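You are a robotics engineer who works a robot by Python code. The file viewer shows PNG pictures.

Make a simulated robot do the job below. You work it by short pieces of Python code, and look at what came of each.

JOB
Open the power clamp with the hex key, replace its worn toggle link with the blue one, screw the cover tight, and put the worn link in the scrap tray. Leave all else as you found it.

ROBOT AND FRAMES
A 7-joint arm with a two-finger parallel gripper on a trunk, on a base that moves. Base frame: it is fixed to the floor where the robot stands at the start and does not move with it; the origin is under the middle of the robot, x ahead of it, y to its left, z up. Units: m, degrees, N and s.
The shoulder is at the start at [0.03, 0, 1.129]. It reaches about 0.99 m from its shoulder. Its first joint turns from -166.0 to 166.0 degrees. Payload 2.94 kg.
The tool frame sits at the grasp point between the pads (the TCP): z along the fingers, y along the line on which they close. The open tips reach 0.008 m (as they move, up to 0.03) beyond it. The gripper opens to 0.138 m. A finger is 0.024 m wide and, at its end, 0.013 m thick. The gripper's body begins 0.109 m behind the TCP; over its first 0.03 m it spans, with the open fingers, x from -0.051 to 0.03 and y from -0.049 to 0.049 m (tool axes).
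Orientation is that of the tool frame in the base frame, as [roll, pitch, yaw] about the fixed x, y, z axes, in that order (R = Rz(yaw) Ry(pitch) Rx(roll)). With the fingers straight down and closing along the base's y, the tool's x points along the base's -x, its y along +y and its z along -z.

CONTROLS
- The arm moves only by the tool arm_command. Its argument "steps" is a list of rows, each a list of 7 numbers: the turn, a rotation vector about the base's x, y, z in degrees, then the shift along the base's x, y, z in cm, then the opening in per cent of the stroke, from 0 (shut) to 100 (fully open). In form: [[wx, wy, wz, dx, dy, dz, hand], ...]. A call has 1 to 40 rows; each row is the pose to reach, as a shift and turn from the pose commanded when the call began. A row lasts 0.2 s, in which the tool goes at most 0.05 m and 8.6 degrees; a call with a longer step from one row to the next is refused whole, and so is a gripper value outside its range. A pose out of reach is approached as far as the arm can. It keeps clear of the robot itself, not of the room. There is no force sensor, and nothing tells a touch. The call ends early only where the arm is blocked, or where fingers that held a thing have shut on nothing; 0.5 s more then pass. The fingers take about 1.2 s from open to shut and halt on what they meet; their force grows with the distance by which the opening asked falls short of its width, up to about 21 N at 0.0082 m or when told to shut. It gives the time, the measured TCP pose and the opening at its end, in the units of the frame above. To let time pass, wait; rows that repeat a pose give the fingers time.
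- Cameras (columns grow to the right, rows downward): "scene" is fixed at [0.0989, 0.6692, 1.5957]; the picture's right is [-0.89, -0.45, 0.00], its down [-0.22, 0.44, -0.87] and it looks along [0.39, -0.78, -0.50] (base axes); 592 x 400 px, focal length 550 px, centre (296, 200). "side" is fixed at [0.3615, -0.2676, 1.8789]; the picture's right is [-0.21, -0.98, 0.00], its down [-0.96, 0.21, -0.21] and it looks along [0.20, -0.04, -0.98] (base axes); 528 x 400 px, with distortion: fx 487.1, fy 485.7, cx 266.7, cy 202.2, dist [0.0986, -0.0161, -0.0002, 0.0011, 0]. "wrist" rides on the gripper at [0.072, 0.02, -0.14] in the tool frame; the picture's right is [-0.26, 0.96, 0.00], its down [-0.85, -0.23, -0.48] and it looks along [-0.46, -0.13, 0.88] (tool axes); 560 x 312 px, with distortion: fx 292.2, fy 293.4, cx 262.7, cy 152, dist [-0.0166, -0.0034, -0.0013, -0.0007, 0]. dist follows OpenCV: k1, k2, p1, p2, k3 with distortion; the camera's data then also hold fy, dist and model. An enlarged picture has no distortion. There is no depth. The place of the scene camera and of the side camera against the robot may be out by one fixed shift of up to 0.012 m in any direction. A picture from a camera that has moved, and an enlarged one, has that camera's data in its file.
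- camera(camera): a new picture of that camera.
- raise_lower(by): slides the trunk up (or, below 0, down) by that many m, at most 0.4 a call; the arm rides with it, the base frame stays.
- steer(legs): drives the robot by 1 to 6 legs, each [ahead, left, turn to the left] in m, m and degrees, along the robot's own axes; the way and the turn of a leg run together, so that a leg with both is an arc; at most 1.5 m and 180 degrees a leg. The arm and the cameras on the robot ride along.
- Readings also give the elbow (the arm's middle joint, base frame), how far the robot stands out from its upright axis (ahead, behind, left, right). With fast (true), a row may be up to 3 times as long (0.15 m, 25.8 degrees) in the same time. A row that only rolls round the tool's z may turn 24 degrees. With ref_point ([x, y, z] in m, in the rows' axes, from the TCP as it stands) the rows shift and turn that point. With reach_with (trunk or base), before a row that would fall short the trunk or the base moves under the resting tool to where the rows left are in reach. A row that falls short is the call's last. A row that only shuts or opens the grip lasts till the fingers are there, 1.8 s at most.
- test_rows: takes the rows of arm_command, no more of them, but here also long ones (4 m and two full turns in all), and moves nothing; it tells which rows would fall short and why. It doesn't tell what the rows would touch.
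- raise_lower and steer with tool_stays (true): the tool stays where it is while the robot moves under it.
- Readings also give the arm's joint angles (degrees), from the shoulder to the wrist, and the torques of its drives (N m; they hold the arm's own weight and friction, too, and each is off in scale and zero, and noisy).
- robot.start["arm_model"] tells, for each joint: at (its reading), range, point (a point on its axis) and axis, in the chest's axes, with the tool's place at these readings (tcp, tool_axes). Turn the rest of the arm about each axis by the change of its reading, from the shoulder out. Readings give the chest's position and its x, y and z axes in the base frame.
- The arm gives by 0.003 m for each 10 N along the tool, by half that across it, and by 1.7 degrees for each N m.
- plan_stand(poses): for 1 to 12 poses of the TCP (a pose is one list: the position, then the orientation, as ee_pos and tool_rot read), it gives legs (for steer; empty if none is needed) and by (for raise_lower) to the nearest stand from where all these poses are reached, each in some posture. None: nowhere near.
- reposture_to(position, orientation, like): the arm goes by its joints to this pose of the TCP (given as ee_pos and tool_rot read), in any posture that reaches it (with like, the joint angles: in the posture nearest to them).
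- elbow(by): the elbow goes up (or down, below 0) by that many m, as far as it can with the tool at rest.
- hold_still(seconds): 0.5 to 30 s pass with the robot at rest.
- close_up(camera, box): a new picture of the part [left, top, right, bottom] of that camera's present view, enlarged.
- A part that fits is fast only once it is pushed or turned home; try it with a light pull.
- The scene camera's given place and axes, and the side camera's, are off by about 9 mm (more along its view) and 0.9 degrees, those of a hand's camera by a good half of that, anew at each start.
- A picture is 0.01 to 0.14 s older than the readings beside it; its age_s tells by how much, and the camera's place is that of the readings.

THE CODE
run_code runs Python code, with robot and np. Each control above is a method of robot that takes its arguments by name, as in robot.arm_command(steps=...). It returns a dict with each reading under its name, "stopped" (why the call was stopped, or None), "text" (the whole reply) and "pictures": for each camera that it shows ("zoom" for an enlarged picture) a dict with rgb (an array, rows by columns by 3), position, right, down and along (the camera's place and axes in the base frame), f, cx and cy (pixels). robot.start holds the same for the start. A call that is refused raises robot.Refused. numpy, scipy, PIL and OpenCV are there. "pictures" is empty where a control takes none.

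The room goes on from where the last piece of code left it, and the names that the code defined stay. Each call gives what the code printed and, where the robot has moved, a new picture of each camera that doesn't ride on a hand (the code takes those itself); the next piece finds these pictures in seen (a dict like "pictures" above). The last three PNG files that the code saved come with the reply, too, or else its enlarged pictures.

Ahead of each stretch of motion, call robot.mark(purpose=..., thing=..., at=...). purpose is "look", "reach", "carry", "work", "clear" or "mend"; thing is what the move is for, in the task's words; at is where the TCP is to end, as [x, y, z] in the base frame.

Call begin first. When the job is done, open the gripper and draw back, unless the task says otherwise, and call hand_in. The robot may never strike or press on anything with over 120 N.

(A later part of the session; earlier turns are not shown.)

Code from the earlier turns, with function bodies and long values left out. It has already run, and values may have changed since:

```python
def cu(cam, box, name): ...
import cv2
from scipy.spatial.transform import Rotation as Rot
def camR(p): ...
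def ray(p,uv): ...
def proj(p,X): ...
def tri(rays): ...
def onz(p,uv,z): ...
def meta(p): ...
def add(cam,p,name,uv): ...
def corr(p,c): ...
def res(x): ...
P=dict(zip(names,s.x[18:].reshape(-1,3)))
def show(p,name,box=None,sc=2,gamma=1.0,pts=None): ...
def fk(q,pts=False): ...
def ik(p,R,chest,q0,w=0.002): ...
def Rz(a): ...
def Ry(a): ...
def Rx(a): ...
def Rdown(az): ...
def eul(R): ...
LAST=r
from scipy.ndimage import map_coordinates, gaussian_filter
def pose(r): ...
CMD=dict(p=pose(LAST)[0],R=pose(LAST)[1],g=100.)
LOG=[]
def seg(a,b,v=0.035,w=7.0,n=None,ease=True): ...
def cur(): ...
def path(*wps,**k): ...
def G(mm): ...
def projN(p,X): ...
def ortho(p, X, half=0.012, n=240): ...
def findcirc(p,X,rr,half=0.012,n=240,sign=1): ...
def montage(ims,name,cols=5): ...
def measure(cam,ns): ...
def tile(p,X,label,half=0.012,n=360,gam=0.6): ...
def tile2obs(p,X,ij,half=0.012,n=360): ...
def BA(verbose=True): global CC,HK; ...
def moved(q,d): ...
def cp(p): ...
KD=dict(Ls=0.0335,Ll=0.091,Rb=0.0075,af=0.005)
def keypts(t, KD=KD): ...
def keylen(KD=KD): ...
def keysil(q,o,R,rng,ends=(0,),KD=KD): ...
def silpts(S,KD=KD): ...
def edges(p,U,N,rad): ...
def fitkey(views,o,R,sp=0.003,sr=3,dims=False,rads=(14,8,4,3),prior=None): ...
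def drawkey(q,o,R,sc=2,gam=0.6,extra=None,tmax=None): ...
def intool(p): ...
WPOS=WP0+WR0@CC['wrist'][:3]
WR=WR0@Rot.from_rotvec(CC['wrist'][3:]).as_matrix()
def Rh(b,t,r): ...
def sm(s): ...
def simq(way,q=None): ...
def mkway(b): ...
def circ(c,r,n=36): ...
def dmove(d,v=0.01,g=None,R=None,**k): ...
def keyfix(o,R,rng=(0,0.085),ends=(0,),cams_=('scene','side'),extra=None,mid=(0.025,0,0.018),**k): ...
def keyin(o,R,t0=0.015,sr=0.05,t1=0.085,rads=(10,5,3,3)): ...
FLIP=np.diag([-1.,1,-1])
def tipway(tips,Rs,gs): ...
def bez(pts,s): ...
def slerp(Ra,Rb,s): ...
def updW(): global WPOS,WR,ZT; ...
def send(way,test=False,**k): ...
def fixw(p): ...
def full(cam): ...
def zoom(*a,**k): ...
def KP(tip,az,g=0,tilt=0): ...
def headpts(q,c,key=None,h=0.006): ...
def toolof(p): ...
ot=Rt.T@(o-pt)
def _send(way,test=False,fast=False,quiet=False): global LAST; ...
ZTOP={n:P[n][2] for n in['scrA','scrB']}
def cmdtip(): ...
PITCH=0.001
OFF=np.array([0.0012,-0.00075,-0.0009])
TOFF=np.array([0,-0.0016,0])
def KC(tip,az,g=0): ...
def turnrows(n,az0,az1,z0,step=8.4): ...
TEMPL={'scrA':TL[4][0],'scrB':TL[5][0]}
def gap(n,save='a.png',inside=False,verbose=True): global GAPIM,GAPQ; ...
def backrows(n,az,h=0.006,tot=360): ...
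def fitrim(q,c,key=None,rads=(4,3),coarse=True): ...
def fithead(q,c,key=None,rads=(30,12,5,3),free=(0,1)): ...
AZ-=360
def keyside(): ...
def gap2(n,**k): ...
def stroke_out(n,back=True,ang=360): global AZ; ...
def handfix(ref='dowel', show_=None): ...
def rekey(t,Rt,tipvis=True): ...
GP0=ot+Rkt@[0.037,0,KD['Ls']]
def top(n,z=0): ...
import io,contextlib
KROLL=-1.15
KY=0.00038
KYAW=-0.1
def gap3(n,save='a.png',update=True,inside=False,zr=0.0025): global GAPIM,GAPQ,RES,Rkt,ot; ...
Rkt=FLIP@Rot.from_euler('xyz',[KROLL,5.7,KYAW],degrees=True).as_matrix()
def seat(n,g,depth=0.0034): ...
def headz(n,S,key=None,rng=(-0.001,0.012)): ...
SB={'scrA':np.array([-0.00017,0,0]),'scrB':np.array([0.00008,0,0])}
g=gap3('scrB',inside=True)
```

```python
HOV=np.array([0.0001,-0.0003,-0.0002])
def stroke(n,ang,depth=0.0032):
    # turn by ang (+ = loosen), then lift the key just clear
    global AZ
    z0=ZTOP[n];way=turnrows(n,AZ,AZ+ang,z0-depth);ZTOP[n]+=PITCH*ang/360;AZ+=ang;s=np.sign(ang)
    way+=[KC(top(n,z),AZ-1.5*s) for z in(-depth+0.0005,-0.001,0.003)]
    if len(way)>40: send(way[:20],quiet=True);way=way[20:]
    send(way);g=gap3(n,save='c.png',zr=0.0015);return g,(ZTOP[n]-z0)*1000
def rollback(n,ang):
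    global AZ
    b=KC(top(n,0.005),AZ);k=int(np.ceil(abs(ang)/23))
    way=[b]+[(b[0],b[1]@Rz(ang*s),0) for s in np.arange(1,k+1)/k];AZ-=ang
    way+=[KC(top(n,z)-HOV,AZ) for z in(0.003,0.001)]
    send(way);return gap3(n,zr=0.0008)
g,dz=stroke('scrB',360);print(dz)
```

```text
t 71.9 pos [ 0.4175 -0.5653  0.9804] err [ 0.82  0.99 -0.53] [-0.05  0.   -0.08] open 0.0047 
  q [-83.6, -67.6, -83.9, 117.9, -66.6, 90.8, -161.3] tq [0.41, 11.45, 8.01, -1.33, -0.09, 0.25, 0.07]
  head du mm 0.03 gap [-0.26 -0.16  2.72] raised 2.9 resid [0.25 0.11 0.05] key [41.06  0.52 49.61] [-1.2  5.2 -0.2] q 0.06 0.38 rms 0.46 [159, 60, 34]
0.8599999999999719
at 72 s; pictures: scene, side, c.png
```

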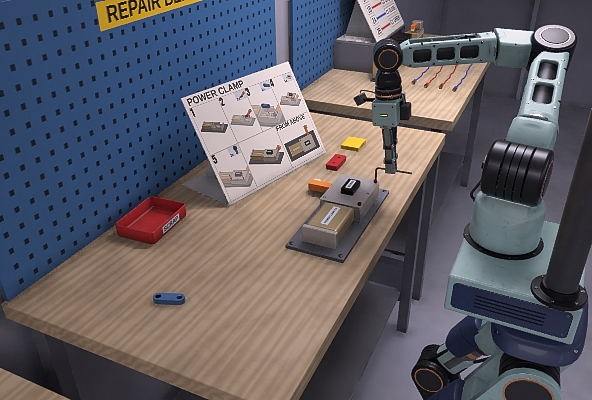

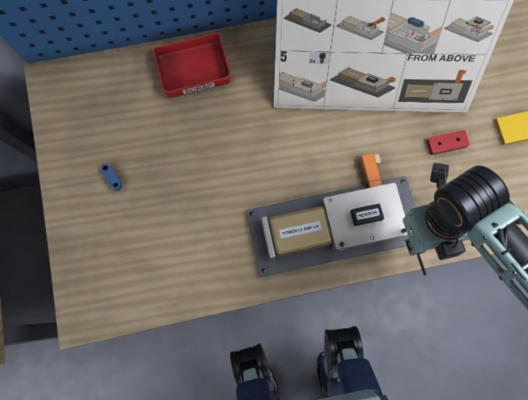

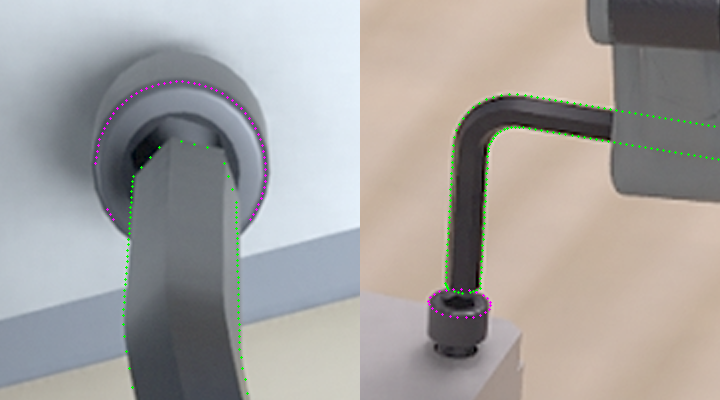

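```python
def engage(n,g):
    if np.hypot(g[0],g[1])>0.0012:
        send([(CMD['p']+[-g[0],-g[1],0.0007-g[2]],CMD['R'],0)],quiet=True);g=gap3(n,zr=0.0008)
        if np.hypot(g[0],g[1])>0.0012: return False
    g=seat(n,g);return g[2]<-0.0022 and np.hypot(g[0],g[1])<0.0008
g=rollback('scrB',360)
if engage('scrB',g): g,dz=stroke('scrB',360);print(dz)
```

```text
t 76.2 pos [ 0.4169 -0.567   0.9789] err [ 0.4  -0.05 -0.11] [0.04 0.02 0.3 ] open 0.0047 
  q [-103.2, -21.6, -131.8, 118.3, -24.9, 53.4, 161.3] tq [-0.25, 9.49, 2.29, -3.61, -0.24, 0.09, 0.08]
  head du mm 0.03 gap [ 0.46 -0.71  0.86] raised 3.46 resid [ 0.5  -1.11  0.23] key [41.17  0.52 49.59] [-1.2  5.2 -0.2] q 0.05 0.38 rms 0.54 [160, 60, 35]
  head du mm 0.03 gap [ 0.14 -0.15 -1.34] raised 3.04 resid [ 0.5  -0.77  1.79] key [41.23  0.98 49.54] [-0.4  5.3 -0.3] q 0.03 0.36 rms 0.39 [149, 59, 35]
at 77 s; pictures: scene, side, a.png, b.png
```

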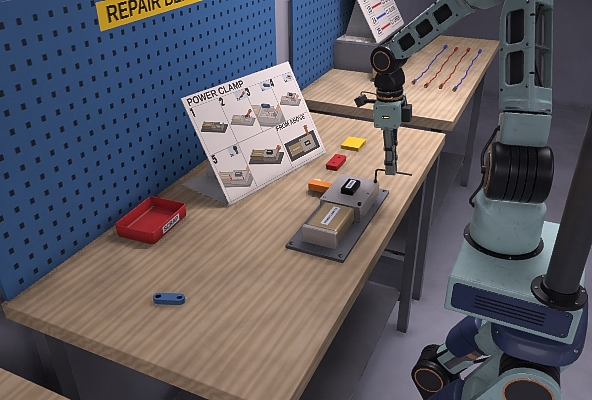

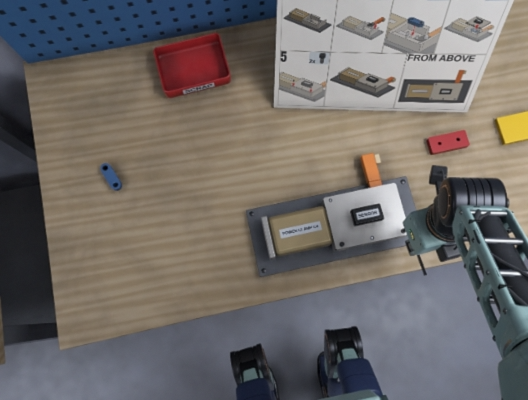

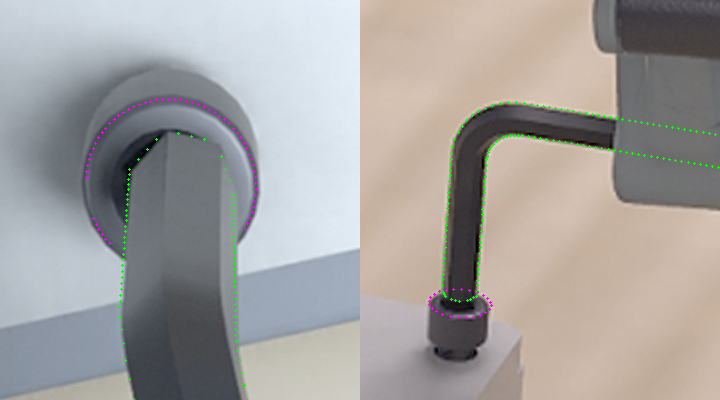

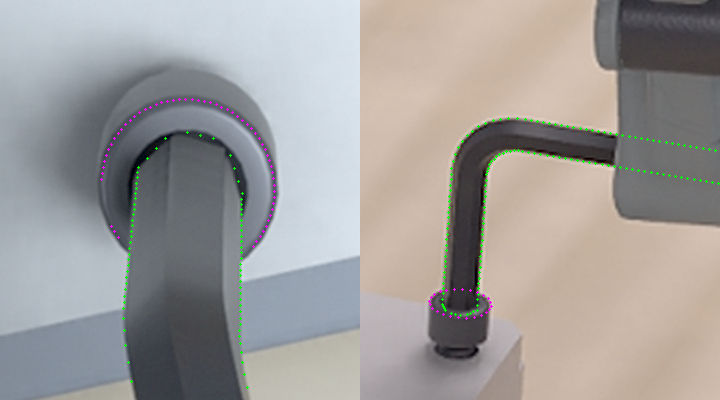

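```python
send([KC(top('scrB',-0.0032)-[0.0003,-0.0005,0],AZ+a) for a in(4,10,17)]);AZ+=17
g=gap3('scrB',inside=True,zr=0.0008)
```

```text
t 77.9 pos [ 0.4188 -0.5774  0.9758] err [ 0.16 -0.13  1.03] [ 0.3  -0.1  -0.12] open 0.0047 
  q [-100.2, -23.5, -128.4, 118.2, -29.0, 53.1, 147.3] tq [-0.38, 9.4, 2.97, -2.89, -0.1, -0.08, 0.05]
  head du mm 0.03 gap [ 0.18 -0.18 -1.32] raised 3.06 resid [-0.1  -0.26  1.48] key [41.41  1.18 49.24] [-0.1  5.7 -0.4] q 0.03 0.47 rms 0.41 [152, 60, 34]
at 78 s; pictures: scene, side, a.png
```

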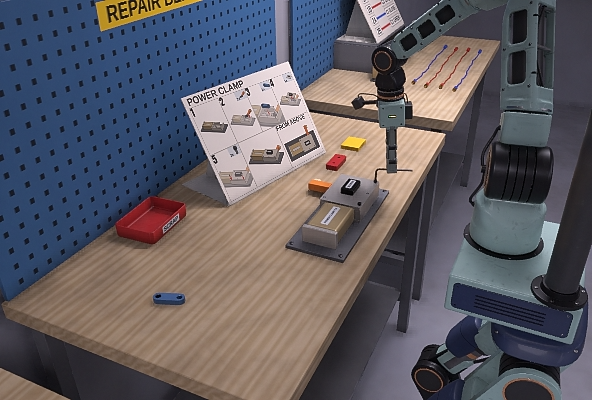

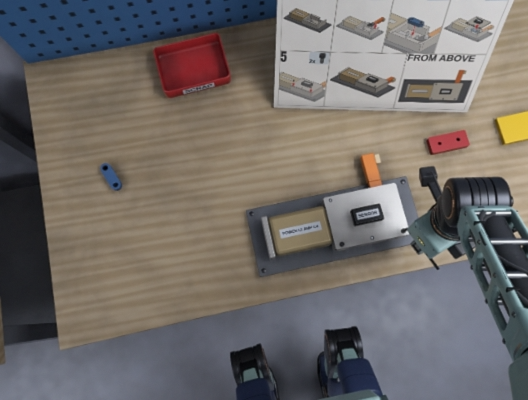

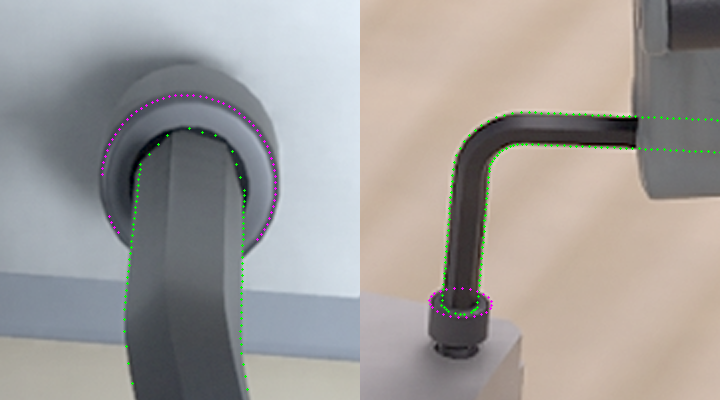

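```python
robot.mark(purpose='mend',thing='hex key',at=[float(v) for v in KP(top('scrB',-0.003),AZ)[0]])
send([KC(top('scrB',z),AZ) for z in(0.001,0.006)])
g=gap3('scrB',zr=0.0008)
def socket_view(n,name='b.png'):
    q,S,t,Rt=GAPQ;ims=[]
    for dz in(-0.0007,-0.0036):
        X=top(n,dz);half=0.006;N=500;s=(np.arange(N)+.5)/N*2*half-half;Rk_=Rz(AZ)
        Wd=X-s[:,None,None]*Rk_[:,0]-s[None,:,None]*Rk_[:,1];uv=(projN(q,Wd)-0.5).astype(np.float32)
        im=cv2.remap(q['rgb'],uv[...,0],uv[...,1],cv2.INTER_CUBIC);im=(255*np.clip(im/170.,0,1)**0.6).astype(np.uint8)
        for k in range(6): cv2.circle(im,(int(250-0.00295*np.sin(k*np.pi/3)/half*250),int(250-0.00295*np.cos(k*np.pi/3)/half*250)),2,(0,255,0),-1)
        ims.append(im)
    montage(ims,name)
socket_view('scrB')
```

```text
t 78.8 pos [ 0.4186 -0.5764  0.9837] err [-0.51  1.3  -0.29] [ 0.28 -0.04 -0.01] open 0.0047 
  q [-100.2, -22.7, -127.8, 117.5, -28.4, 54.6, 147.1] tq [-0.26, 9.03, 2.47, -3.62, -0.27, 0.07, 0.07]
  head du mm 0.03 gap [0.8  1.01 6.96] raised 2.96 resid [0.68 1.03 0.62] key [41.45  0.61 49.05] [-1.1  6.  -0.2] q 0.06 0.39 rms 0.51 [160, 60, 34]
at 79 s; pictures: scene, side, a.png, b.png
```

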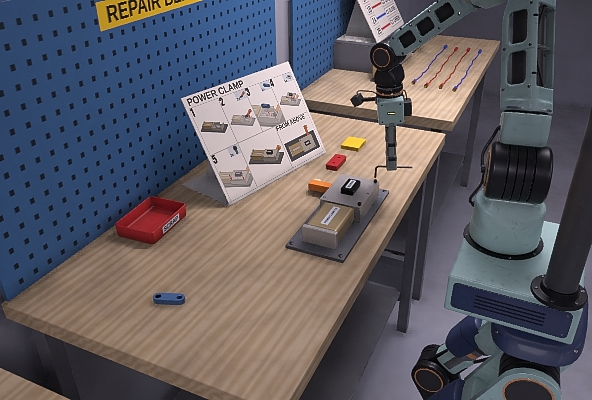

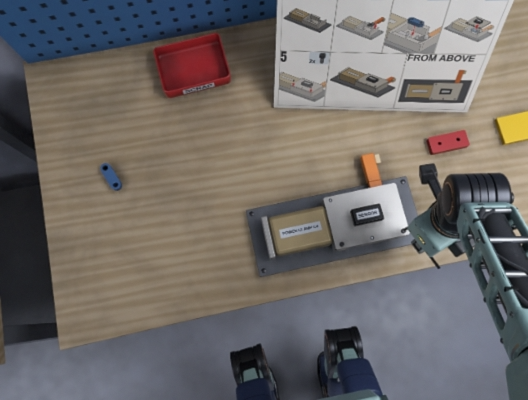

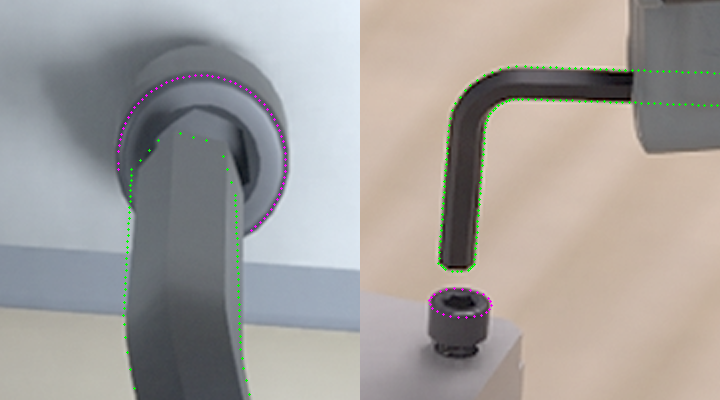

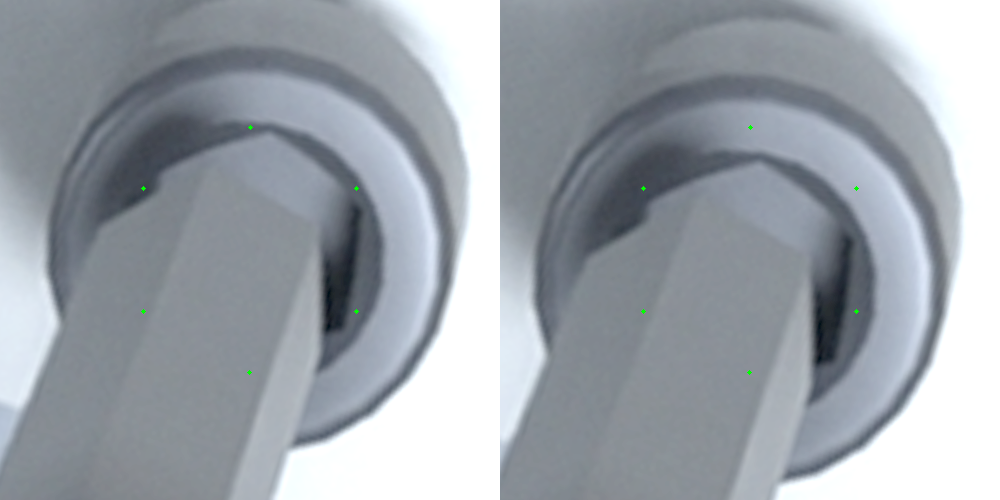

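```python
HOV=np.array([0.0002,-0.0005,0.0]);LAG=8
def stroke(n,ang,depth=0.0032):
    global AZ
    z0=ZTOP[n];s=np.sign(ang);way=turnrows(n,AZ,AZ+ang,z0-depth);ZTOP[n]+=PITCH*(ang-s*LAG)/360;AZ+=ang-s*LAG
    way+=[KC(top(n,z),AZ+a*s) for z,a in((-depth+0.0005,3),(-0.001,1),(0.004,0))]
    if len(way)>40: send(way[:20],quiet=True);way=way[20:]
    send(way);ze=ZTOP[n];g=gap3(n,save='c.png',zr=0.0013);return g,(ZTOP[n]-ze)*1000
def rollback(n,ang):
    global AZ
    b=cur();k=int(np.ceil(abs(ang)/23))
    way=[(b[0],b[1]@Rz(ang*s),0) for s in np.arange(1,k+1)/k];AZ-=ang
    way+=[KC(top(n,z)-HOV,AZ) for z in(0.0028,0.001)]
    send(way);return gap3(n,zr=0.00005)
def seat(n,g,depth=0.0034):
    c=CMD['p'].copy();dz=-(g[2]+depth);z1=min(0,max(-g[2]+0.0002,-0.0012))
    send([(c+[-g[0],-g[1],z],CMD['R'],0) for z in [z1,z1+(dz-z1)*0.5,dz]],quiet=True)
    return gap3(n,inside=True,save='b.png',zr=0.0005)
def engage(n,g):
    if np.hypot(g[0],g[1])>0.0012:
        send([(CMD['p']+[-g[0],-g[1],0.0007-g[2]],CMD['R'],0)],quiet=True);g=gap3(n,zr=0.00005)
        if np.hypot(g[0],g[1])>0.0012: return False
    g=seat(n,g);return g[2]<-0.0022 and np.hypot(g[0],g[1])<0.0008
AZ=12
send([KC(top('scrB',z)-HOV,AZ+a) for z,a in((0.0045,3),(0.0028,0),(0.001,0))]);g=gap3('scrB',zr=0.00005)
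if engage('scrB',g):
    robot.mark(purpose='work',thing='cover screw',at=[float(v) for v in CMD['p']])
    g,dz=stroke('scrB',368-AZ);print(dz,AZ);socket_view('scrB','a.png')
```

```text
t 79.7 pos [ 0.4181 -0.5701  0.9789] err [0.66 1.61 0.04] [0.24 0.06 0.19] open 0.0047 
  q [-102.1, -22.8, -129.6, 117.8, -27.5, 54.6, 155.6] tq [-0.15, 9.51, 2.45, -3.89, -0.23, 0.18, 0.05]
  head du mm 0.03 gap [0.65 1.43 1.72] raised 3.13 resid [0.87 0.76 0.93] key [41.51  0.61 49.06] [-1.1  6.  -0.2] q 0.05 0.38 rms 0.59 [161, 60, 34]
  head du mm 0.03 gap [ 0.35 -0.14  1.62] raised 3.3 resid [1.16 0.69 2.01] key [41.5   0.62 49.08] [-1.1  5.9 -0.2] q 0.05 0.42 rms 0.56 [161, 60, 34]
  head du mm 0.03 gap [ 1.16 -2.21 -0.38] raised 3.26 resid [ 0.59 -1.22  2.98] key [42.79  1.25 47.02] [ 0.2  8.9 -0.4] q 0.07 0.58 rms 0.29 [153, 60, 32]
at 81 s; pictures: scene, side, a.png, b.png
```

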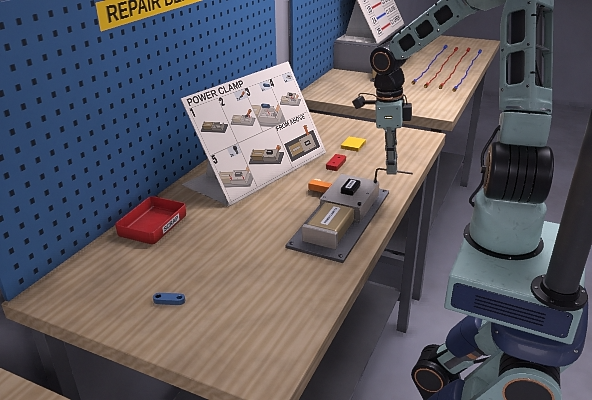

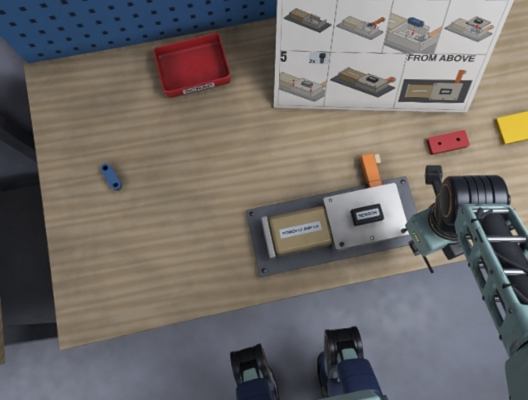

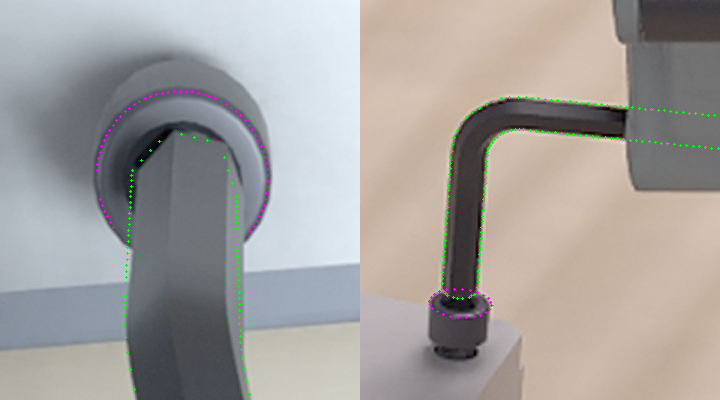

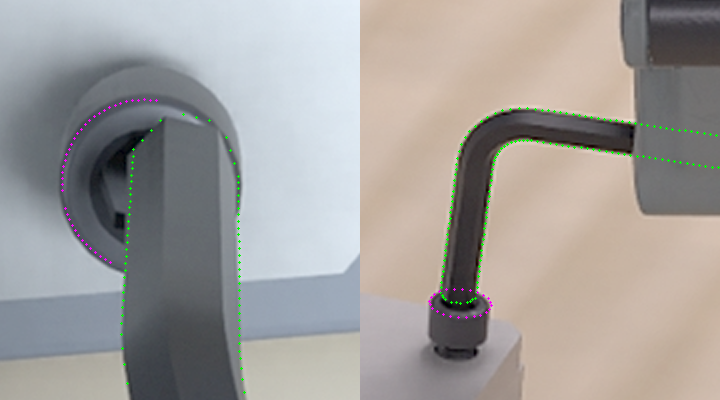

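```python
_headz=headz
def headz(n,S,key=None,rng=(-0.001,0.012)): return _headz(n,S,key,(rng[0]-0.00022,rng[1]-0.00022))
ZTOP['scrB']=P['scrB'][2]+0.00022+0.003
RL=[]
_gap3=gap3
def gap3(n,**k):
    g=_gap3(n,**k);RL.append((LAST['clock'],RES.copy(),AZ,dict(CMD),LAST['joint angles'],LAST['chest position']));return g
send([(CMD['p']+[0,0,0.005],CMD['R'],0),KC(top('scrB',0.003)-HOV,AZ),KC(top('scrB',0.0015)-HOV,AZ)])
g=gap3('scrB',zr=0.00003)
LAST=robot.hold_still(seconds=0.5)
g=gap3('scrB',zr=0.00003)
for c,r in LOG[-16:]:
    a,B=fk(r['joint angles']);a=Rz(-0.43)@a+np.array([0.0834,-0.3227,1.129])
    print(r['clock'],((np.array(r['ee_pos'])-c['p'])*1000).round(1),((a-c['p'])*1000).round(1),r['chest position'],r['joint angles'])
```

```text
t 81.9 pos [ 0.4207 -0.5694  0.9797] err [2.2  2.09 0.35] [0.14 0.06 0.06] open 0.0047 
  q [-105.1, -24.5, -130.8, 115.8, -29.5, 58.0, 158.4] tq [0.58, 10.6, 2.86, -3.46, -0.18, 0.23, -0.05]
  head du mm 0.03 gap [1.26 0.43 3.04] raised 3.03 resid [ 1.48 -0.08  1.21] key [42.75  0.54 46.64] [-1.1  9.3 -0.2] q 0.07 0.5 rms 0.48 [161, 60, 30]
  head du mm 0.03 gap [1.41 0.37 3.08] raised 3.0 resid [ 1.6  -0.15  1.19] key [42.72  0.54 46.66] [-1.1  9.3 -0.2] q 0.07 0.55 rms 0.47 [161, 60, 30]
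46.1 [ 0.8  0.8 -0.8] [ 0.5 -0.5 -0.1] [0.0838, -0.3222, 1.1286] [-106.7, -22.7, -134.4, 116.7, -25.4, 55.7, 162.1]
46.9 [ 1.2  0.6 -0.2] [ 1.1 -0.2 -0.2] [0.0839, -0.3222, 1.1286] [-106.9, -23.1, -134.6, 117.1, -25.8, 54.9, 162.6]
51.9 [-0.2 -0.6  0.4] [ 0.8 -0.4 -0.5] [0.0835, -0.3222, 1.1292] [-84.8, -55.1, -94.3, 116.1, -58.3, 64.5, -2.6]
60.7 [-0.4  0.1 -0.4] [ 0.2 -0.1 -1.5] [0.0829, -0.3225, 1.1304] [-105.4, -23.2, -132.8, 116.8, -26.1, 56.0, 163.1]
61.1 [ 0.   1.7 -2. ] [ 0.5  0.4 -2.4] [0.0826, -0.3223, 1.1304] [-104.4, -22.2, -132.4, 118.2, -25.8, 53.8, 162.8]
62.1 [ 1.   0.7 -0.5] [ 0.   0.2 -2. ] [0.0829, -0.3225, 1.1304] [-104.6, -22.7, -132.6, 118.1, -26.2, 53.8, 163.0]
66.4 [2.6 1.5 0. ] [ 1.4  0.  -0.3] [0.0828, -0.3224, 1.1287] [-87.3, -49.3, -99.5, 114.2, -55.1, 61.9, 19.2]
71.9 [ 0.8  1.  -0.5] [ 0.4  0.6 -0.8] [0.0829, -0.3224, 1.1285] [-83.6, -67.6, -83.9, 117.9, -66.6, 90.8, -161.3]
76.2 [ 0.4 -0.  -0.1] [ 0.9 -1.1 -0.5] [0.0831, -0.3225, 1.1286] [-103.2, -21.6, -131.8, 118.3, -24.9, 53.4, 161.3]
76.9 [0.6 0.  0.6] [ 1.1 -0.3  0.7] [0.0827, -0.3224, 1.1287] [-103.4, -21.8, -131.9, 118.7, -25.2, 52.9, 161.7]
77.9 [ 0.2 -0.1  1. ] [ 0.3 -0.5  0.6] [0.0827, -0.3226, 1.1286] [-100.2, -23.5, -128.4, 118.2, -29.0, 53.1, 147.3]
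78.8 [-0.5  1.3 -0.3] [1.1 0.9 0.1] [0.0831, -0.3224, 1.1286] [-100.2, -22.7, -127.8, 117.5, -28.4, 54.6, 147.1]
79.7 [0.7 1.6 0. ] [0.9 1.1 0.1] [0.0832, -0.3226, 1.1286] [-102.1, -22.8, -129.6, 117.8, -27.5, 54.6, 155.6]
80.2 [1.2 1.3 1. ] [1.2 1.2 0.8] [0.0831, -0.3226, 1.1286] [-102.0, -22.9, -129.7, 117.7, -27.5, 54.6, 155.4]
81.1 [ 0.2 -0.1  1.9] [ 1.  -1.   1.2] [0.0828, -0.3224, 1.1286] [-102.0, -23.4, -130.0, 118.0, -28.2, 53.8, 155.7]
81.9 [2.2 2.1 0.3] [ 1.2  0.1 -0.8] [0.0829, -0.3225, 1.1286] [-105.1, -24.5, -130.8, 115.8, -29.5, 58.0, 158.4]
at 82 s; pictures: scene, side, a.png
```

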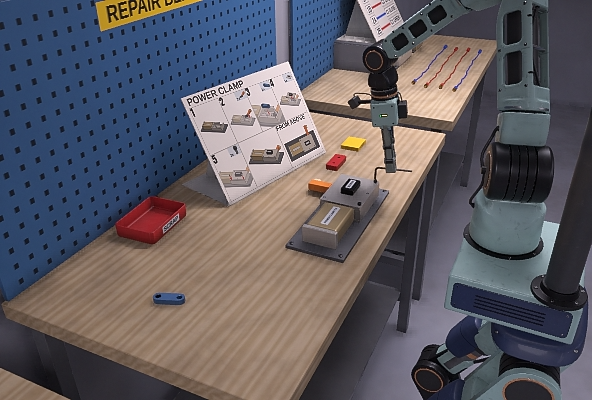

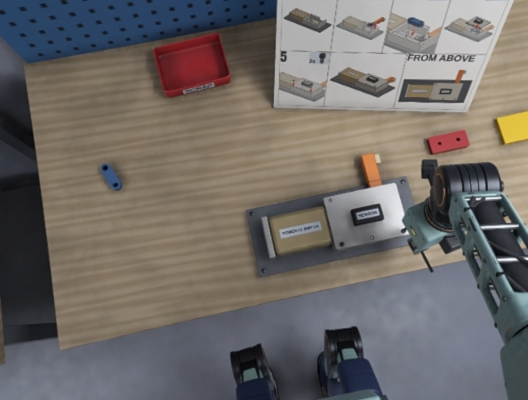

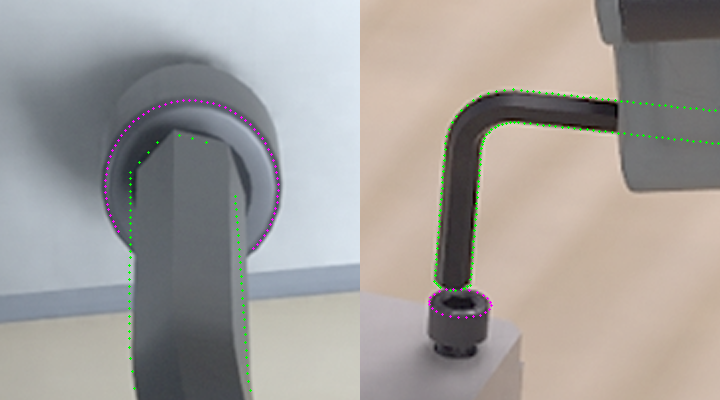

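```python
HOV=np.array([0.0005,-0.0009,0.0001])
d=-(g-RES+HOV);print(d*1000)
send([(CMD['p']+[d[0],d[1],-0.0019],CMD['R'],0)])
g=gap3('scrB',zr=0.00003)
```

```text
[-0.3106  0.3771 -1.9921]
t 82.9 pos [ 0.4193 -0.57    0.9797] err [1.11 1.12 2.25] [ 0.16 -0.04  0.06] open 0.0047 
  q [-105.1, -24.4, -130.8, 116.0, -29.5, 57.8, 158.5] tq [-0.04, 10.48, 2.67, -3.42, -0.24, 0.21, 0.04]
  head du mm 0.14 gap [1.   1.34 1.88] raised 3.03 resid [1.35 0.43 1.94] key [42.87  0.57 46.66] [-1.1  9.3 -0.3] q 0.06 0.39 rms 0.53 [161, 60, 30]
at 83 s; pictures: scene, side, a.png
```

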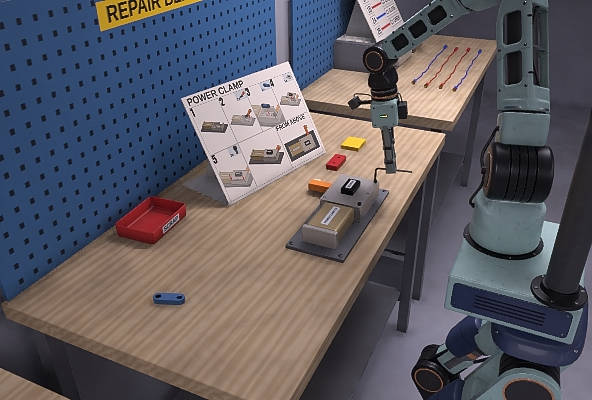

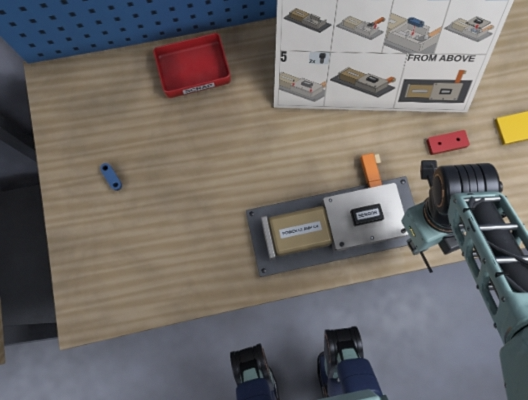

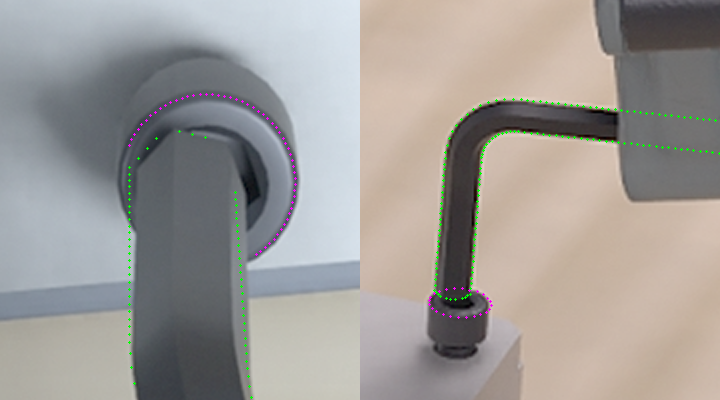

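```python
def jac(q,pt=None):
    pt=ot if pt is None else pt
    a,B=fk(q);J=np.zeros((6,7))
    for j in range(7):
        d=np.zeros(7);d[j]=1e-3;a2,B2=fk(np.array(q)+d);J[:3,j]=((a2+B2@pt)-(a+B@pt))*1e6;J[3:,j]=np.degrees(Rot.from_matrix(B2@B.T).as_rotvec())*1e3
    return J
J=jac(LAST['joint angles']);print(J.round(2));print((np.linalg.pinv(J)[:,:3]).T.round(3))
ks=[i for i,(c,r) in enumerate(LOG)]
for i in ks[1:]:
    (c0,r0),(c1,r1)=LOG[i-1],LOG[i];dq=np.array(r1['joint angles'])-r0['joint angles']
    if np.abs(dq).max()<4.5:
        J=jac(0.5*(np.array(r1['joint angles'])+r0['joint angles']),np.zeros(3));dx=np.r_[(c1['p']-c0['p'])*1000,np.degrees(Rot.from_matrix(c1['R']@c0['R'].T).as_rotvec())]
        print(r1['clock'],dx[:3].round(1),'cmd',(np.linalg.pinv(J)@dx).round(2),'got',dq.round(1))
```

```text
[[-4.18  0.93  5.22 -7.16  0.84 -5.54  0.15]
 [-5.98 -3.43  5.83  5.61  4.26  0.87 -0.73]
 [-0.    5.59  1.94 -4.64 -0.11  0.07  0.01]
 [ 0.   -0.97  0.11  0.45  0.75  0.15 -0.15]
 [ 0.   -0.26 -0.4   0.84 -0.16  0.99 -0.05]
 [-1.   -0.    0.91  0.31 -0.64 -0.07 -0.99]]
[[-0.154 -0.125 -0.034 -0.162 -0.057  0.086  0.103]
 [-0.042  0.074  0.049  0.108  0.049 -0.039  0.093]
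 [ 0.073  0.108  0.075 -0.055  0.117  0.12  -0.107]]
10.0 [  7.3   0.1 -12. ] cmd [-1.32 -1.24 -0.77 -1.2  -0.54 -0.67  0.05] got [-1.5 -0.5 -2.  -1.   0.6 -1.2 -0.5]
17.3 [  2.6   0.7 -11.2] cmd [-0.49 -1.28 -0.24 -0.56 -0.22 -0.47 -0.66] got [-0.6 -1.2 -0.2 -0.7 -0.3 -0.4 -0.4]
18.8 [ -0.8   0.4 -12. ] cmd [-0.03 -1.29 -0.2  -0.24 -0.26 -0.41 -0.9 ] got [ 0.2 -1.3  0.   0.2 -0.4 -0.7 -0.9]
19.6 [ 0.3 -0.3 -4. ] cmd [-0.13 -0.47 -0.09 -0.29 -0.09 -0.05 -0.26] got [-0.3 -0.6 -0.2 -0.7 -0.2  0.3 -0.2]
24.4 [0. 0. 0.] cmd [0. 0. 0. 0. 0. 0. 0.] got [ 0.   0.  -0.1  0.   0.   0.   0. ]
29.8 [ -2.3  -0.3 -12.2] cmd [ 0.22  0.09 -0.5   2.32 -1.3  -3.54  0.92] got [-0.9  0.5 -1.9  2.  -0.8 -3.7  0.7]
30.1 [-0.9  0.5 -0.2] cmd [ 0.12  0.13  0.05  0.21  0.05 -0.12 -0.03] got [0.  0.  0.  0.  0.  0.1 0. ]
30.5 [-0.7  0.3 -0.3] cmd [ 0.08  0.08  0.02  0.16  0.02 -0.11 -0.01] got [ 0.2  0.1  0.1  0.3  0.1 -0.2 -0.1]
31.2 [ 0.1  0.  -4. ] cmd [-0.34 -0.45 -0.35  0.2  -0.49 -0.47  0.43] got [-0.4 -0.5 -0.3  0.2 -0.6 -0.5  0.5]
46.9 [-0.3  0.4 -4.5] cmd [-0.28 -0.43 -0.28  0.34 -0.48 -0.61  0.47] got [-0.2 -0.4 -0.2  0.4 -0.4 -0.8  0.5]
61.1 [-0.4 -0.3 -0.2] cmd [ 1.22  1.11  0.46  1.35  0.53 -2.17 -0.64] got [ 1.   1.   0.4  1.4  0.3 -2.2 -0.3]
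62.1 [ 0.2 -0.4 -2.9] cmd [-0.24 -0.4  -0.25  0.07 -0.4  -0.33  0.31] got [-0.2 -0.5 -0.2 -0.1 -0.4  0.   0.2]
76.9 [-0.5  0.7 -4.3] cmd [-0.29 -0.37 -0.28  0.39 -0.47 -0.61  0.48] got [-0.2 -0.2 -0.1  0.4 -0.3 -0.5  0.4]
78.8 [ 0.5 -0.4  9.2] cmd [ 0.26  0.78  0.56 -0.85  0.83  1.62 -0.64] got [ 0.   0.8  0.6 -0.7  0.6  1.5 -0.2]
80.2 [-0.6 -1.4 -1. ] cmd [ 0.08 -0.15 -0.13  0.   -0.16 -0.12 -0.09] got [ 0.1 -0.1 -0.1 -0.1  0.   0.  -0.2]
81.1 [-0.3  0.1 -5. ] cmd [-0.36 -0.51 -0.4   0.35 -0.61 -0.65  0.54] got [ 0.  -0.5 -0.3  0.3 -0.7 -0.8  0.3]
81.9 [2.  1.5 6.5] cmd [-2.79 -0.77 -0.71 -2.23 -1.01  4.19  1.91] got [-3.1 -1.1 -0.8 -2.2 -1.3  4.2  2.7]
82.9 [-0.3  0.4 -1.9] cmd [-0.11 -0.14 -0.11  0.2  -0.18 -0.27  0.21] got [ 0.   0.1  0.   0.2  0.  -0.2  0.1]
at 83 s; pictures: none, as the robot has not moved
```

```python
c=CMD['p'].copy()
send([(c+[-0.0001,-0.0001,z],CMD['R'],0) for z in(-0.001,-0.002)])
g=gap3('scrB',zr=0.00003,inside=True)
```

```text
t 83.6 pos [ 0.4199 -0.5714  0.9758] err [ 1.81 -0.18  0.35] [ 0.16 -0.04  0.06] open 0.0047 
  q [-105.3, -24.8, -131.0, 116.0, -29.8, 57.6, 158.7] tq [0.34, 9.72, 2.86, -3.75, -0.16, 0.08, 0.01]
  head du mm 0.03 gap [ 1.41 -0.04 -0.2 ] raised 3.06 resid [ 1.83 -0.21  1.99] key [42.76  1.2  46.81] [ 0.1  9.1 -0.4] q 0.06 0.47 rms 0.29 [153, 60, 30]
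at 84 s; pictures: scene, side, a.png
```

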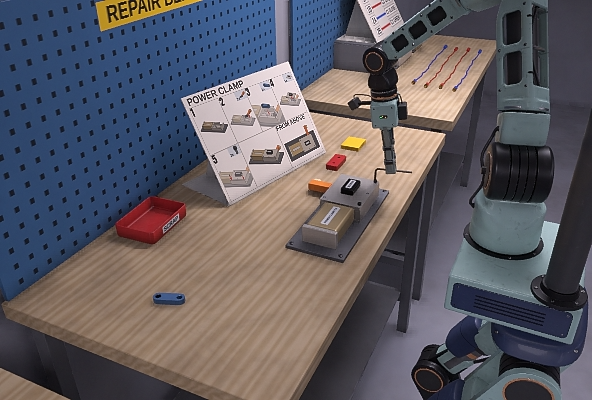

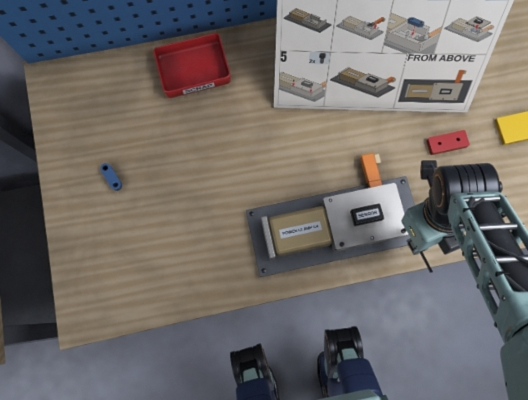

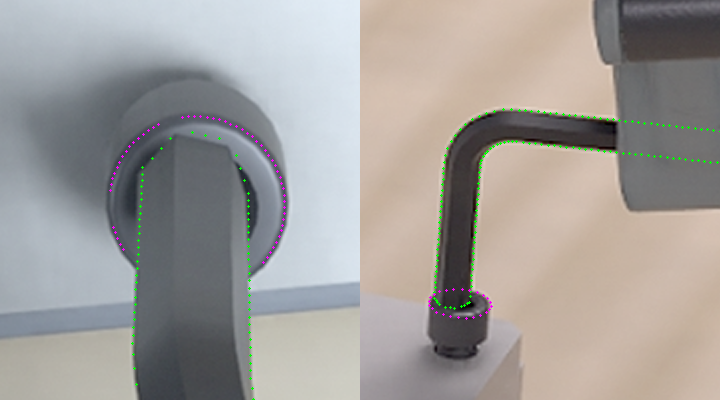

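```python
g=gap3('scrB',zr=0.00003,save=None)
c=CMD['p'].copy()
send([(c+np.array([-g[0],-g[1],0])*s+[0,0,0.0004],CMD['R'],0) for s in(0.6,1.0)])
g=gap3('scrB',zr=0.00003)
```

```text
head du mm 0.03 gap [ 1.25  0.58 -0.2 ] raised 3.09 resid [ 1.77 -0.24  1.93] key [42.78  0.55 46.7 ] [-1.1  9.3 -0.2] q 0.08 0.37 rms 0.49 [161, 60, 30]
t 84.1 pos [ 0.4198 -0.5709  0.9751] err [ 2.96  0.89 -0.75] [ 0.28 -0.12 -0.16] open 0.0047 
  q [-104.8, -24.6, -130.9, 116.3, -29.7, 57.4, 158.3] tq [0.73, 10.36, 2.67, -3.16, -0.23, 0.37, 0.02]
  head du mm 0.03 gap [-0.6  -0.41 -0.35] raised 3.06 resid [ 1.14 -0.69  1.34] key [42.73  0.54 46.76] [-1.1  9.2 -0.2] q 0.04 0.45 rms 0.5 [161, 60, 30]
at 84 s; pictures: scene, side, a.png
```

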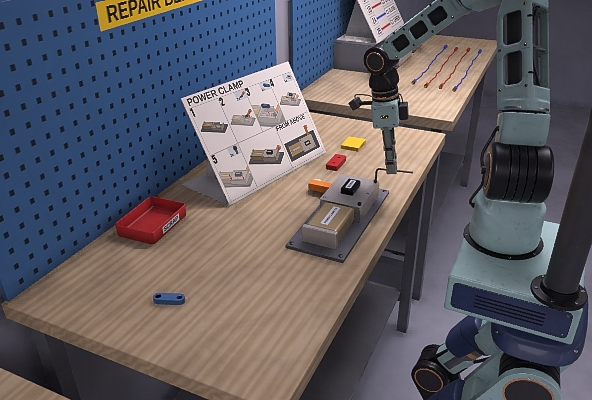

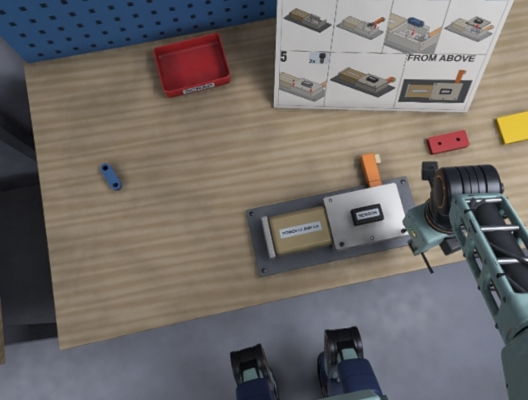

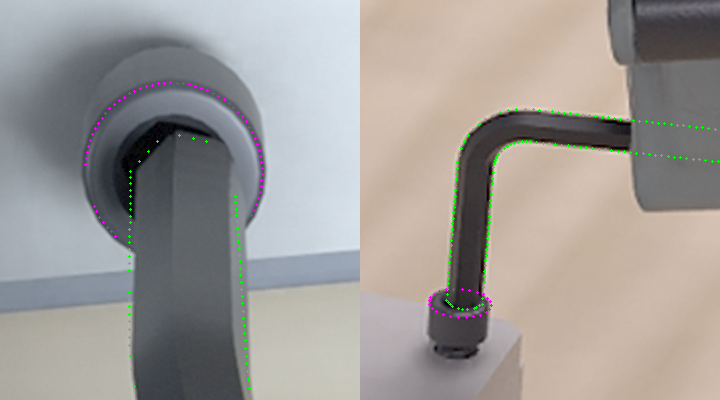

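```python
c=CMD['p'].copy()
send([(c+[0.0005,0.0007,z],CMD['R'],0) for z in(-0.001,-0.002,-0.003)])
g=gap3('scrB',zr=0.00003)
```

```text
t 85.2 pos [ 0.418  -0.5714  0.9731] err [ 0.66 -0.31  0.25] [ 0.04  0.04 -0.13] open 0.0047 
  q [-105.2, -24.9, -131.1, 116.4, -30.2, 57.1, 158.8] tq [0.73, 9.95, 2.14, -3.65, -0.34, 0.63, 0.02]
  head du mm 0.03 gap [-0.03 -0.06 -1.67] raised 3.03 resid [ 0.71 -1.11  2.15] key [43.29  0.4  45.68] [-1.1 10.7 -0.2] q 0.04 0.43 rms 0.4 [161, 60, 30]
at 85 s; pictures: scene, side, a.png
```

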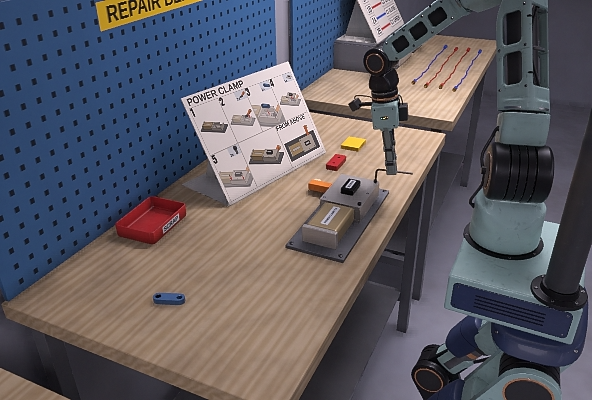

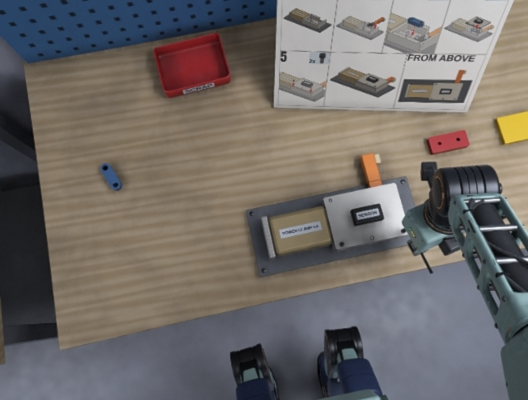

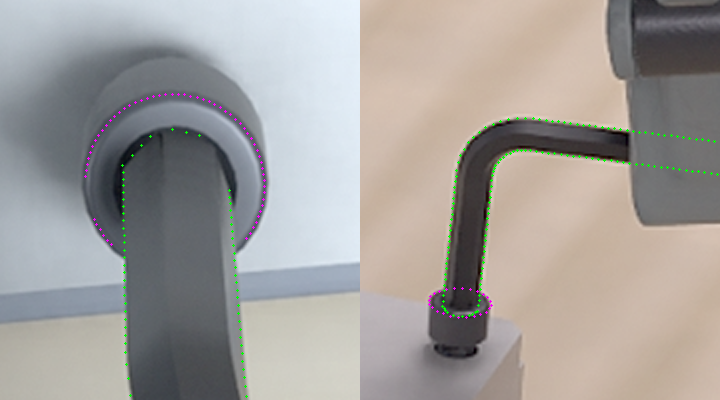

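```python
def zread():
    a,B=fk(LAST['joint angles']);return 0.5*(LAST['ee_pos'][2]+a[2]+LAST['chest position'][2])
print((GAPQ[2][2]-zread())*1000)
GP0[2]-=0.0013
def gap3(n,**k):
    g=_gap3(n,**k);b=GAPQ[2][2]-zread();GP0[2]-=0.25*b;RL.append((LAST['clock'],RES.copy(),AZ,dict(CMD),LAST['joint angles'],LAST['chest position']));return g
g=gap3('scrB',zr=0.00003,save=None)
HOV=np.array([0.0005,-0.0008,0.0001])
send([KC(top('scrB',z)-HOV,AZ) for z in(-0.0026,-0.0034)])
g=gap3('scrB',zr=0.00003)
```

```text
1.2484700799552106
  head du mm 0.03 gap [-0.04 -0.05 -1.75] raised 3.06 resid [ 0.31 -1.11  0.85] key [43.47  0.5  44.39] [-1.2 10.6 -0.1] q 0.03 0.42 rms 0.39 [161, 60, 29]
t 85.8 pos [ 0.4196 -0.5705  0.9739] err [0.91 0.62 0.89] [ 0.08 -0.13  0.1 ] open 0.0047 
  q [-108.1, -25.4, -133.2, 115.1, -30.3, 58.9, 159.3] tq [0.34, 10.82, 2.44, -3.04, -0.3, 0.66, 0.08]
  head du mm 0.03 gap [-0.08  0.04 -2.39] raised 3.09 resid [ 0.34 -0.79  1.1 ] key [43.45  0.5  44.43] [-1.2 10.6 -0.1] q 0.03 0.37 rms 0.39 [161, 60, 29]
at 86 s; pictures: scene, side, a.png
```

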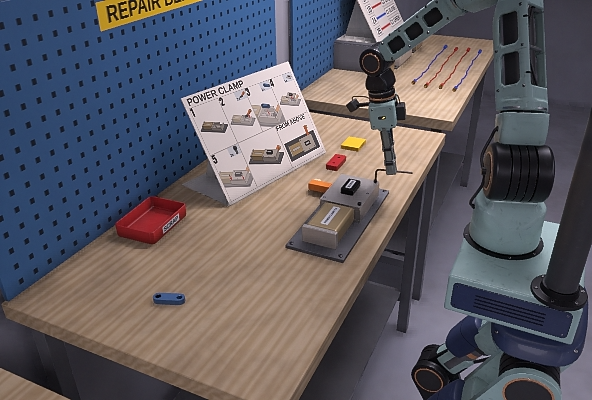

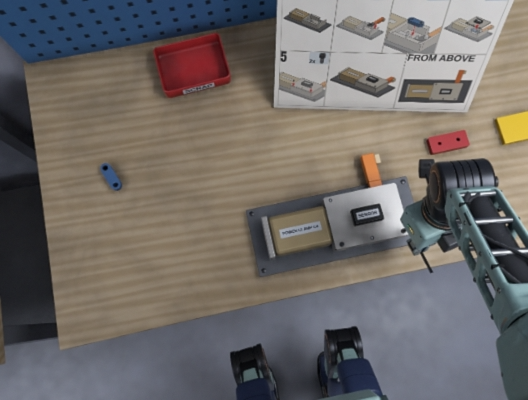

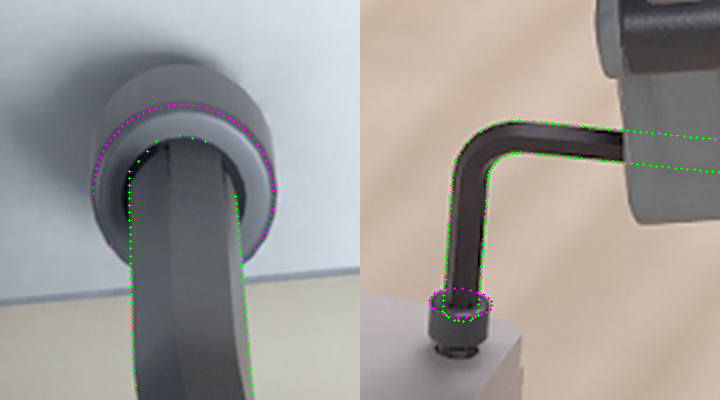

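```python
ORB=np.array([0.0003,-0.0002,0])
def stroke(n,ang,depth=0.0032):
    global AZ
    z0=ZTOP[n];s=np.sign(ang);way=[(p-ORB,R,g) for p,R,g in turnrows(n,AZ,AZ+ang,z0-depth)];ZTOP[n]+=PITCH*(ang-s*LAG)/360;AZ+=ang-s*LAG
    way+=[KC(top(n,z)-ORB,AZ+a*s) for z,a in((-depth+0.0005,3),(-0.001,1),(0.003,0),(0.009,0))]
    if len(way)>40: send(way[:20],quiet=True);way=way[20:]
    send(way);ze=ZTOP[n];g=gap3(n,save='c.png',zr=0.0013);return g,(ZTOP[n]-ze)*1000
def rollback(n,ang):
    global AZ
    b=cur();k=int(np.ceil(abs(ang)/23))
    way=[(b[0],b[1]@Rz(ang*s),0) for s in np.arange(1,k+1)/k];AZ-=ang
    way+=[KC(top(n,z)-HOV,AZ) for z in(0.008,0.006,0.004)]
    send(way);return gap3(n,zr=0.0004)
def seat(n,g,depth=0.0033):
    c=CMD['p'].copy();dz=-(g[2]+depth)
    send([(c+[-g[0]*a,-g[1]*a,dz*s],CMD['R'],0) for a,s in ((0.8,0.3),(1,0.55),(1,0.78),(1,1))],quiet=True)
    return gap3(n,save='b.png',zr=0.0004)
robot.mark(purpose='work',thing='cover screw',at=[float(v) for v in CMD['p']])
g,dz=stroke('scrB',368-AZ);print(dz,AZ);socket_view('scrB','a.png')
```

```text
t 95.8 pos [ 0.42  -0.565  0.985] err [ 1.93 -0.46 -1.51] [0.25 0.2  0.27] open 0.0047 
  q [-87.7, -65.7, -86.7, 113.5, -63.5, 93.8, -160.1] tq [0.05, 11.81, 7.64, -1.59, -0.04, 0.48, -0.01]
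  head du mm 0.03 gap [ 0.55 -0.41  8.35] raised 3.96 resid [ 1.2  -0.85 -0.44] key [43.34  0.57 44.64] [-1.2 10.4 -0.2] q 0.06 0.37 rms 0.52 [156, 60, 29]
-0.09999999999998899 360
at 96 s; pictures: scene, side, c.png, a.png
```

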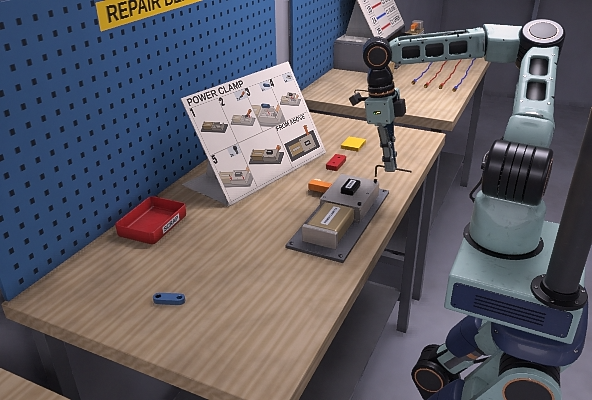

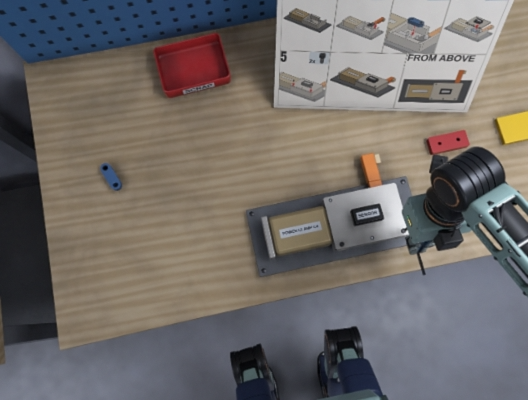

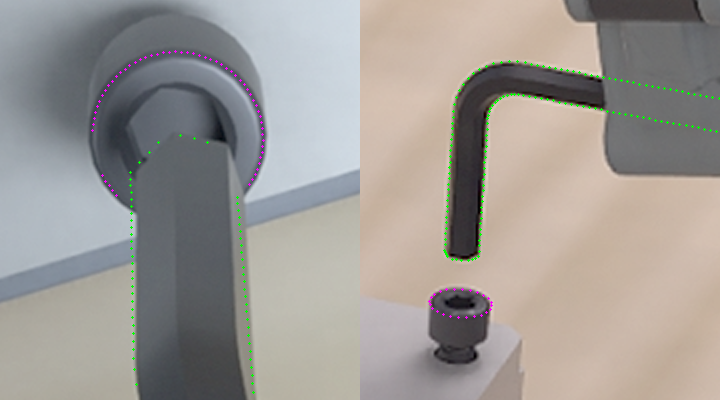

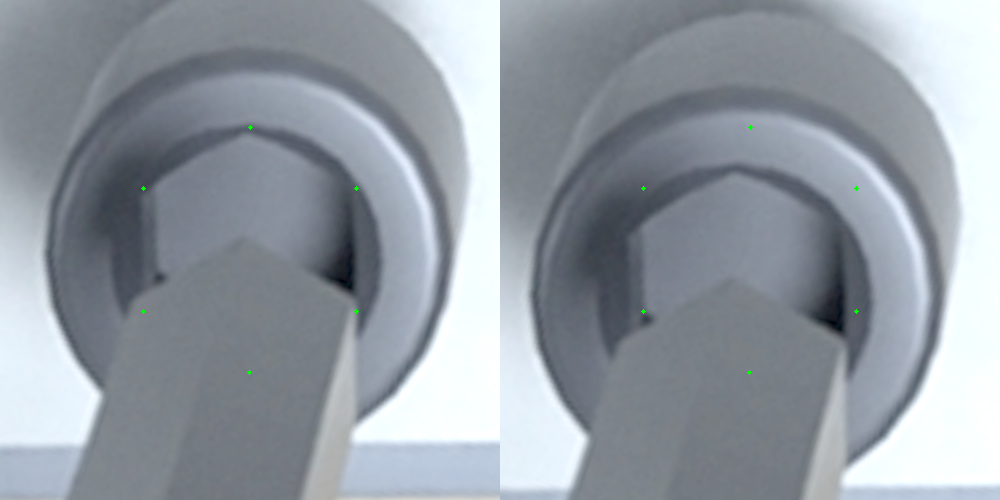

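```python
def engage(n,g,gain=0.6):
    g=g.copy();g[:2]*=gain;g=seat(n,g);return g[2]<-0.0021 and np.hypot(g[0],g[1])<0.0012
g=rollback('scrB',360)
if engage('scrB',g): g,dz=stroke('scrB',368-AZ);print(dz,AZ)
```

```text
t 100.0 pos [ 0.419  -0.5635  0.9819] err [1.16 0.44 0.52] [0.25 0.09 0.06] open 0.0047 
  q [-107.3, -25.1, -132.5, 114.2, -27.5, 60.8, 169.1] tq [0.19, 10.52, 2.91, -3.43, -0.22, 0.31, 0.02]
  head du mm 0.03 gap [0.24 0.43 3.94] raised 3.98 resid [ 0.88 -0.5   0.12] key [43.28  0.53 44.65] [-1.2 10.3 -0.2] q 0.06 0.35 rms 0.46 [156, 60, 29]
  head du mm 0.03 gap [-0.14  0.17 -3.07] raised 4.06 resid [ 0.59 -0.61  0.53] key [43.32  0.52 44.79] [-1.2 10.3 -0.2] q 0.03 0.33 rms 0.41 [156, 60, 29]
t 111.8 pos [ 0.4189 -0.5645  0.9873] err [ 0.86  0.04 -0.39] [0.05 0.16 0.1 ] open 0.005 
  q [-87.3, -65.7, -86.1, 113.9, -63.6, 93.9, -159.8] tq [0.72, 11.68, 7.78, -1.28, -0.06, 0.42, -0.02]
  head du mm 0.36 gap [-0.3  -0.19  8.77] raised 4.96 resid [ 0.55 -0.34  0.37] key [43.06  0.57 45.44] [-1.2  9.5 -0.2] q 0.05 0.39 rms 0.55 [156, 60, 30]
-0.09999999999998899 360
at 112 s; pictures: scene, side, a.png, b.png, c.png
```

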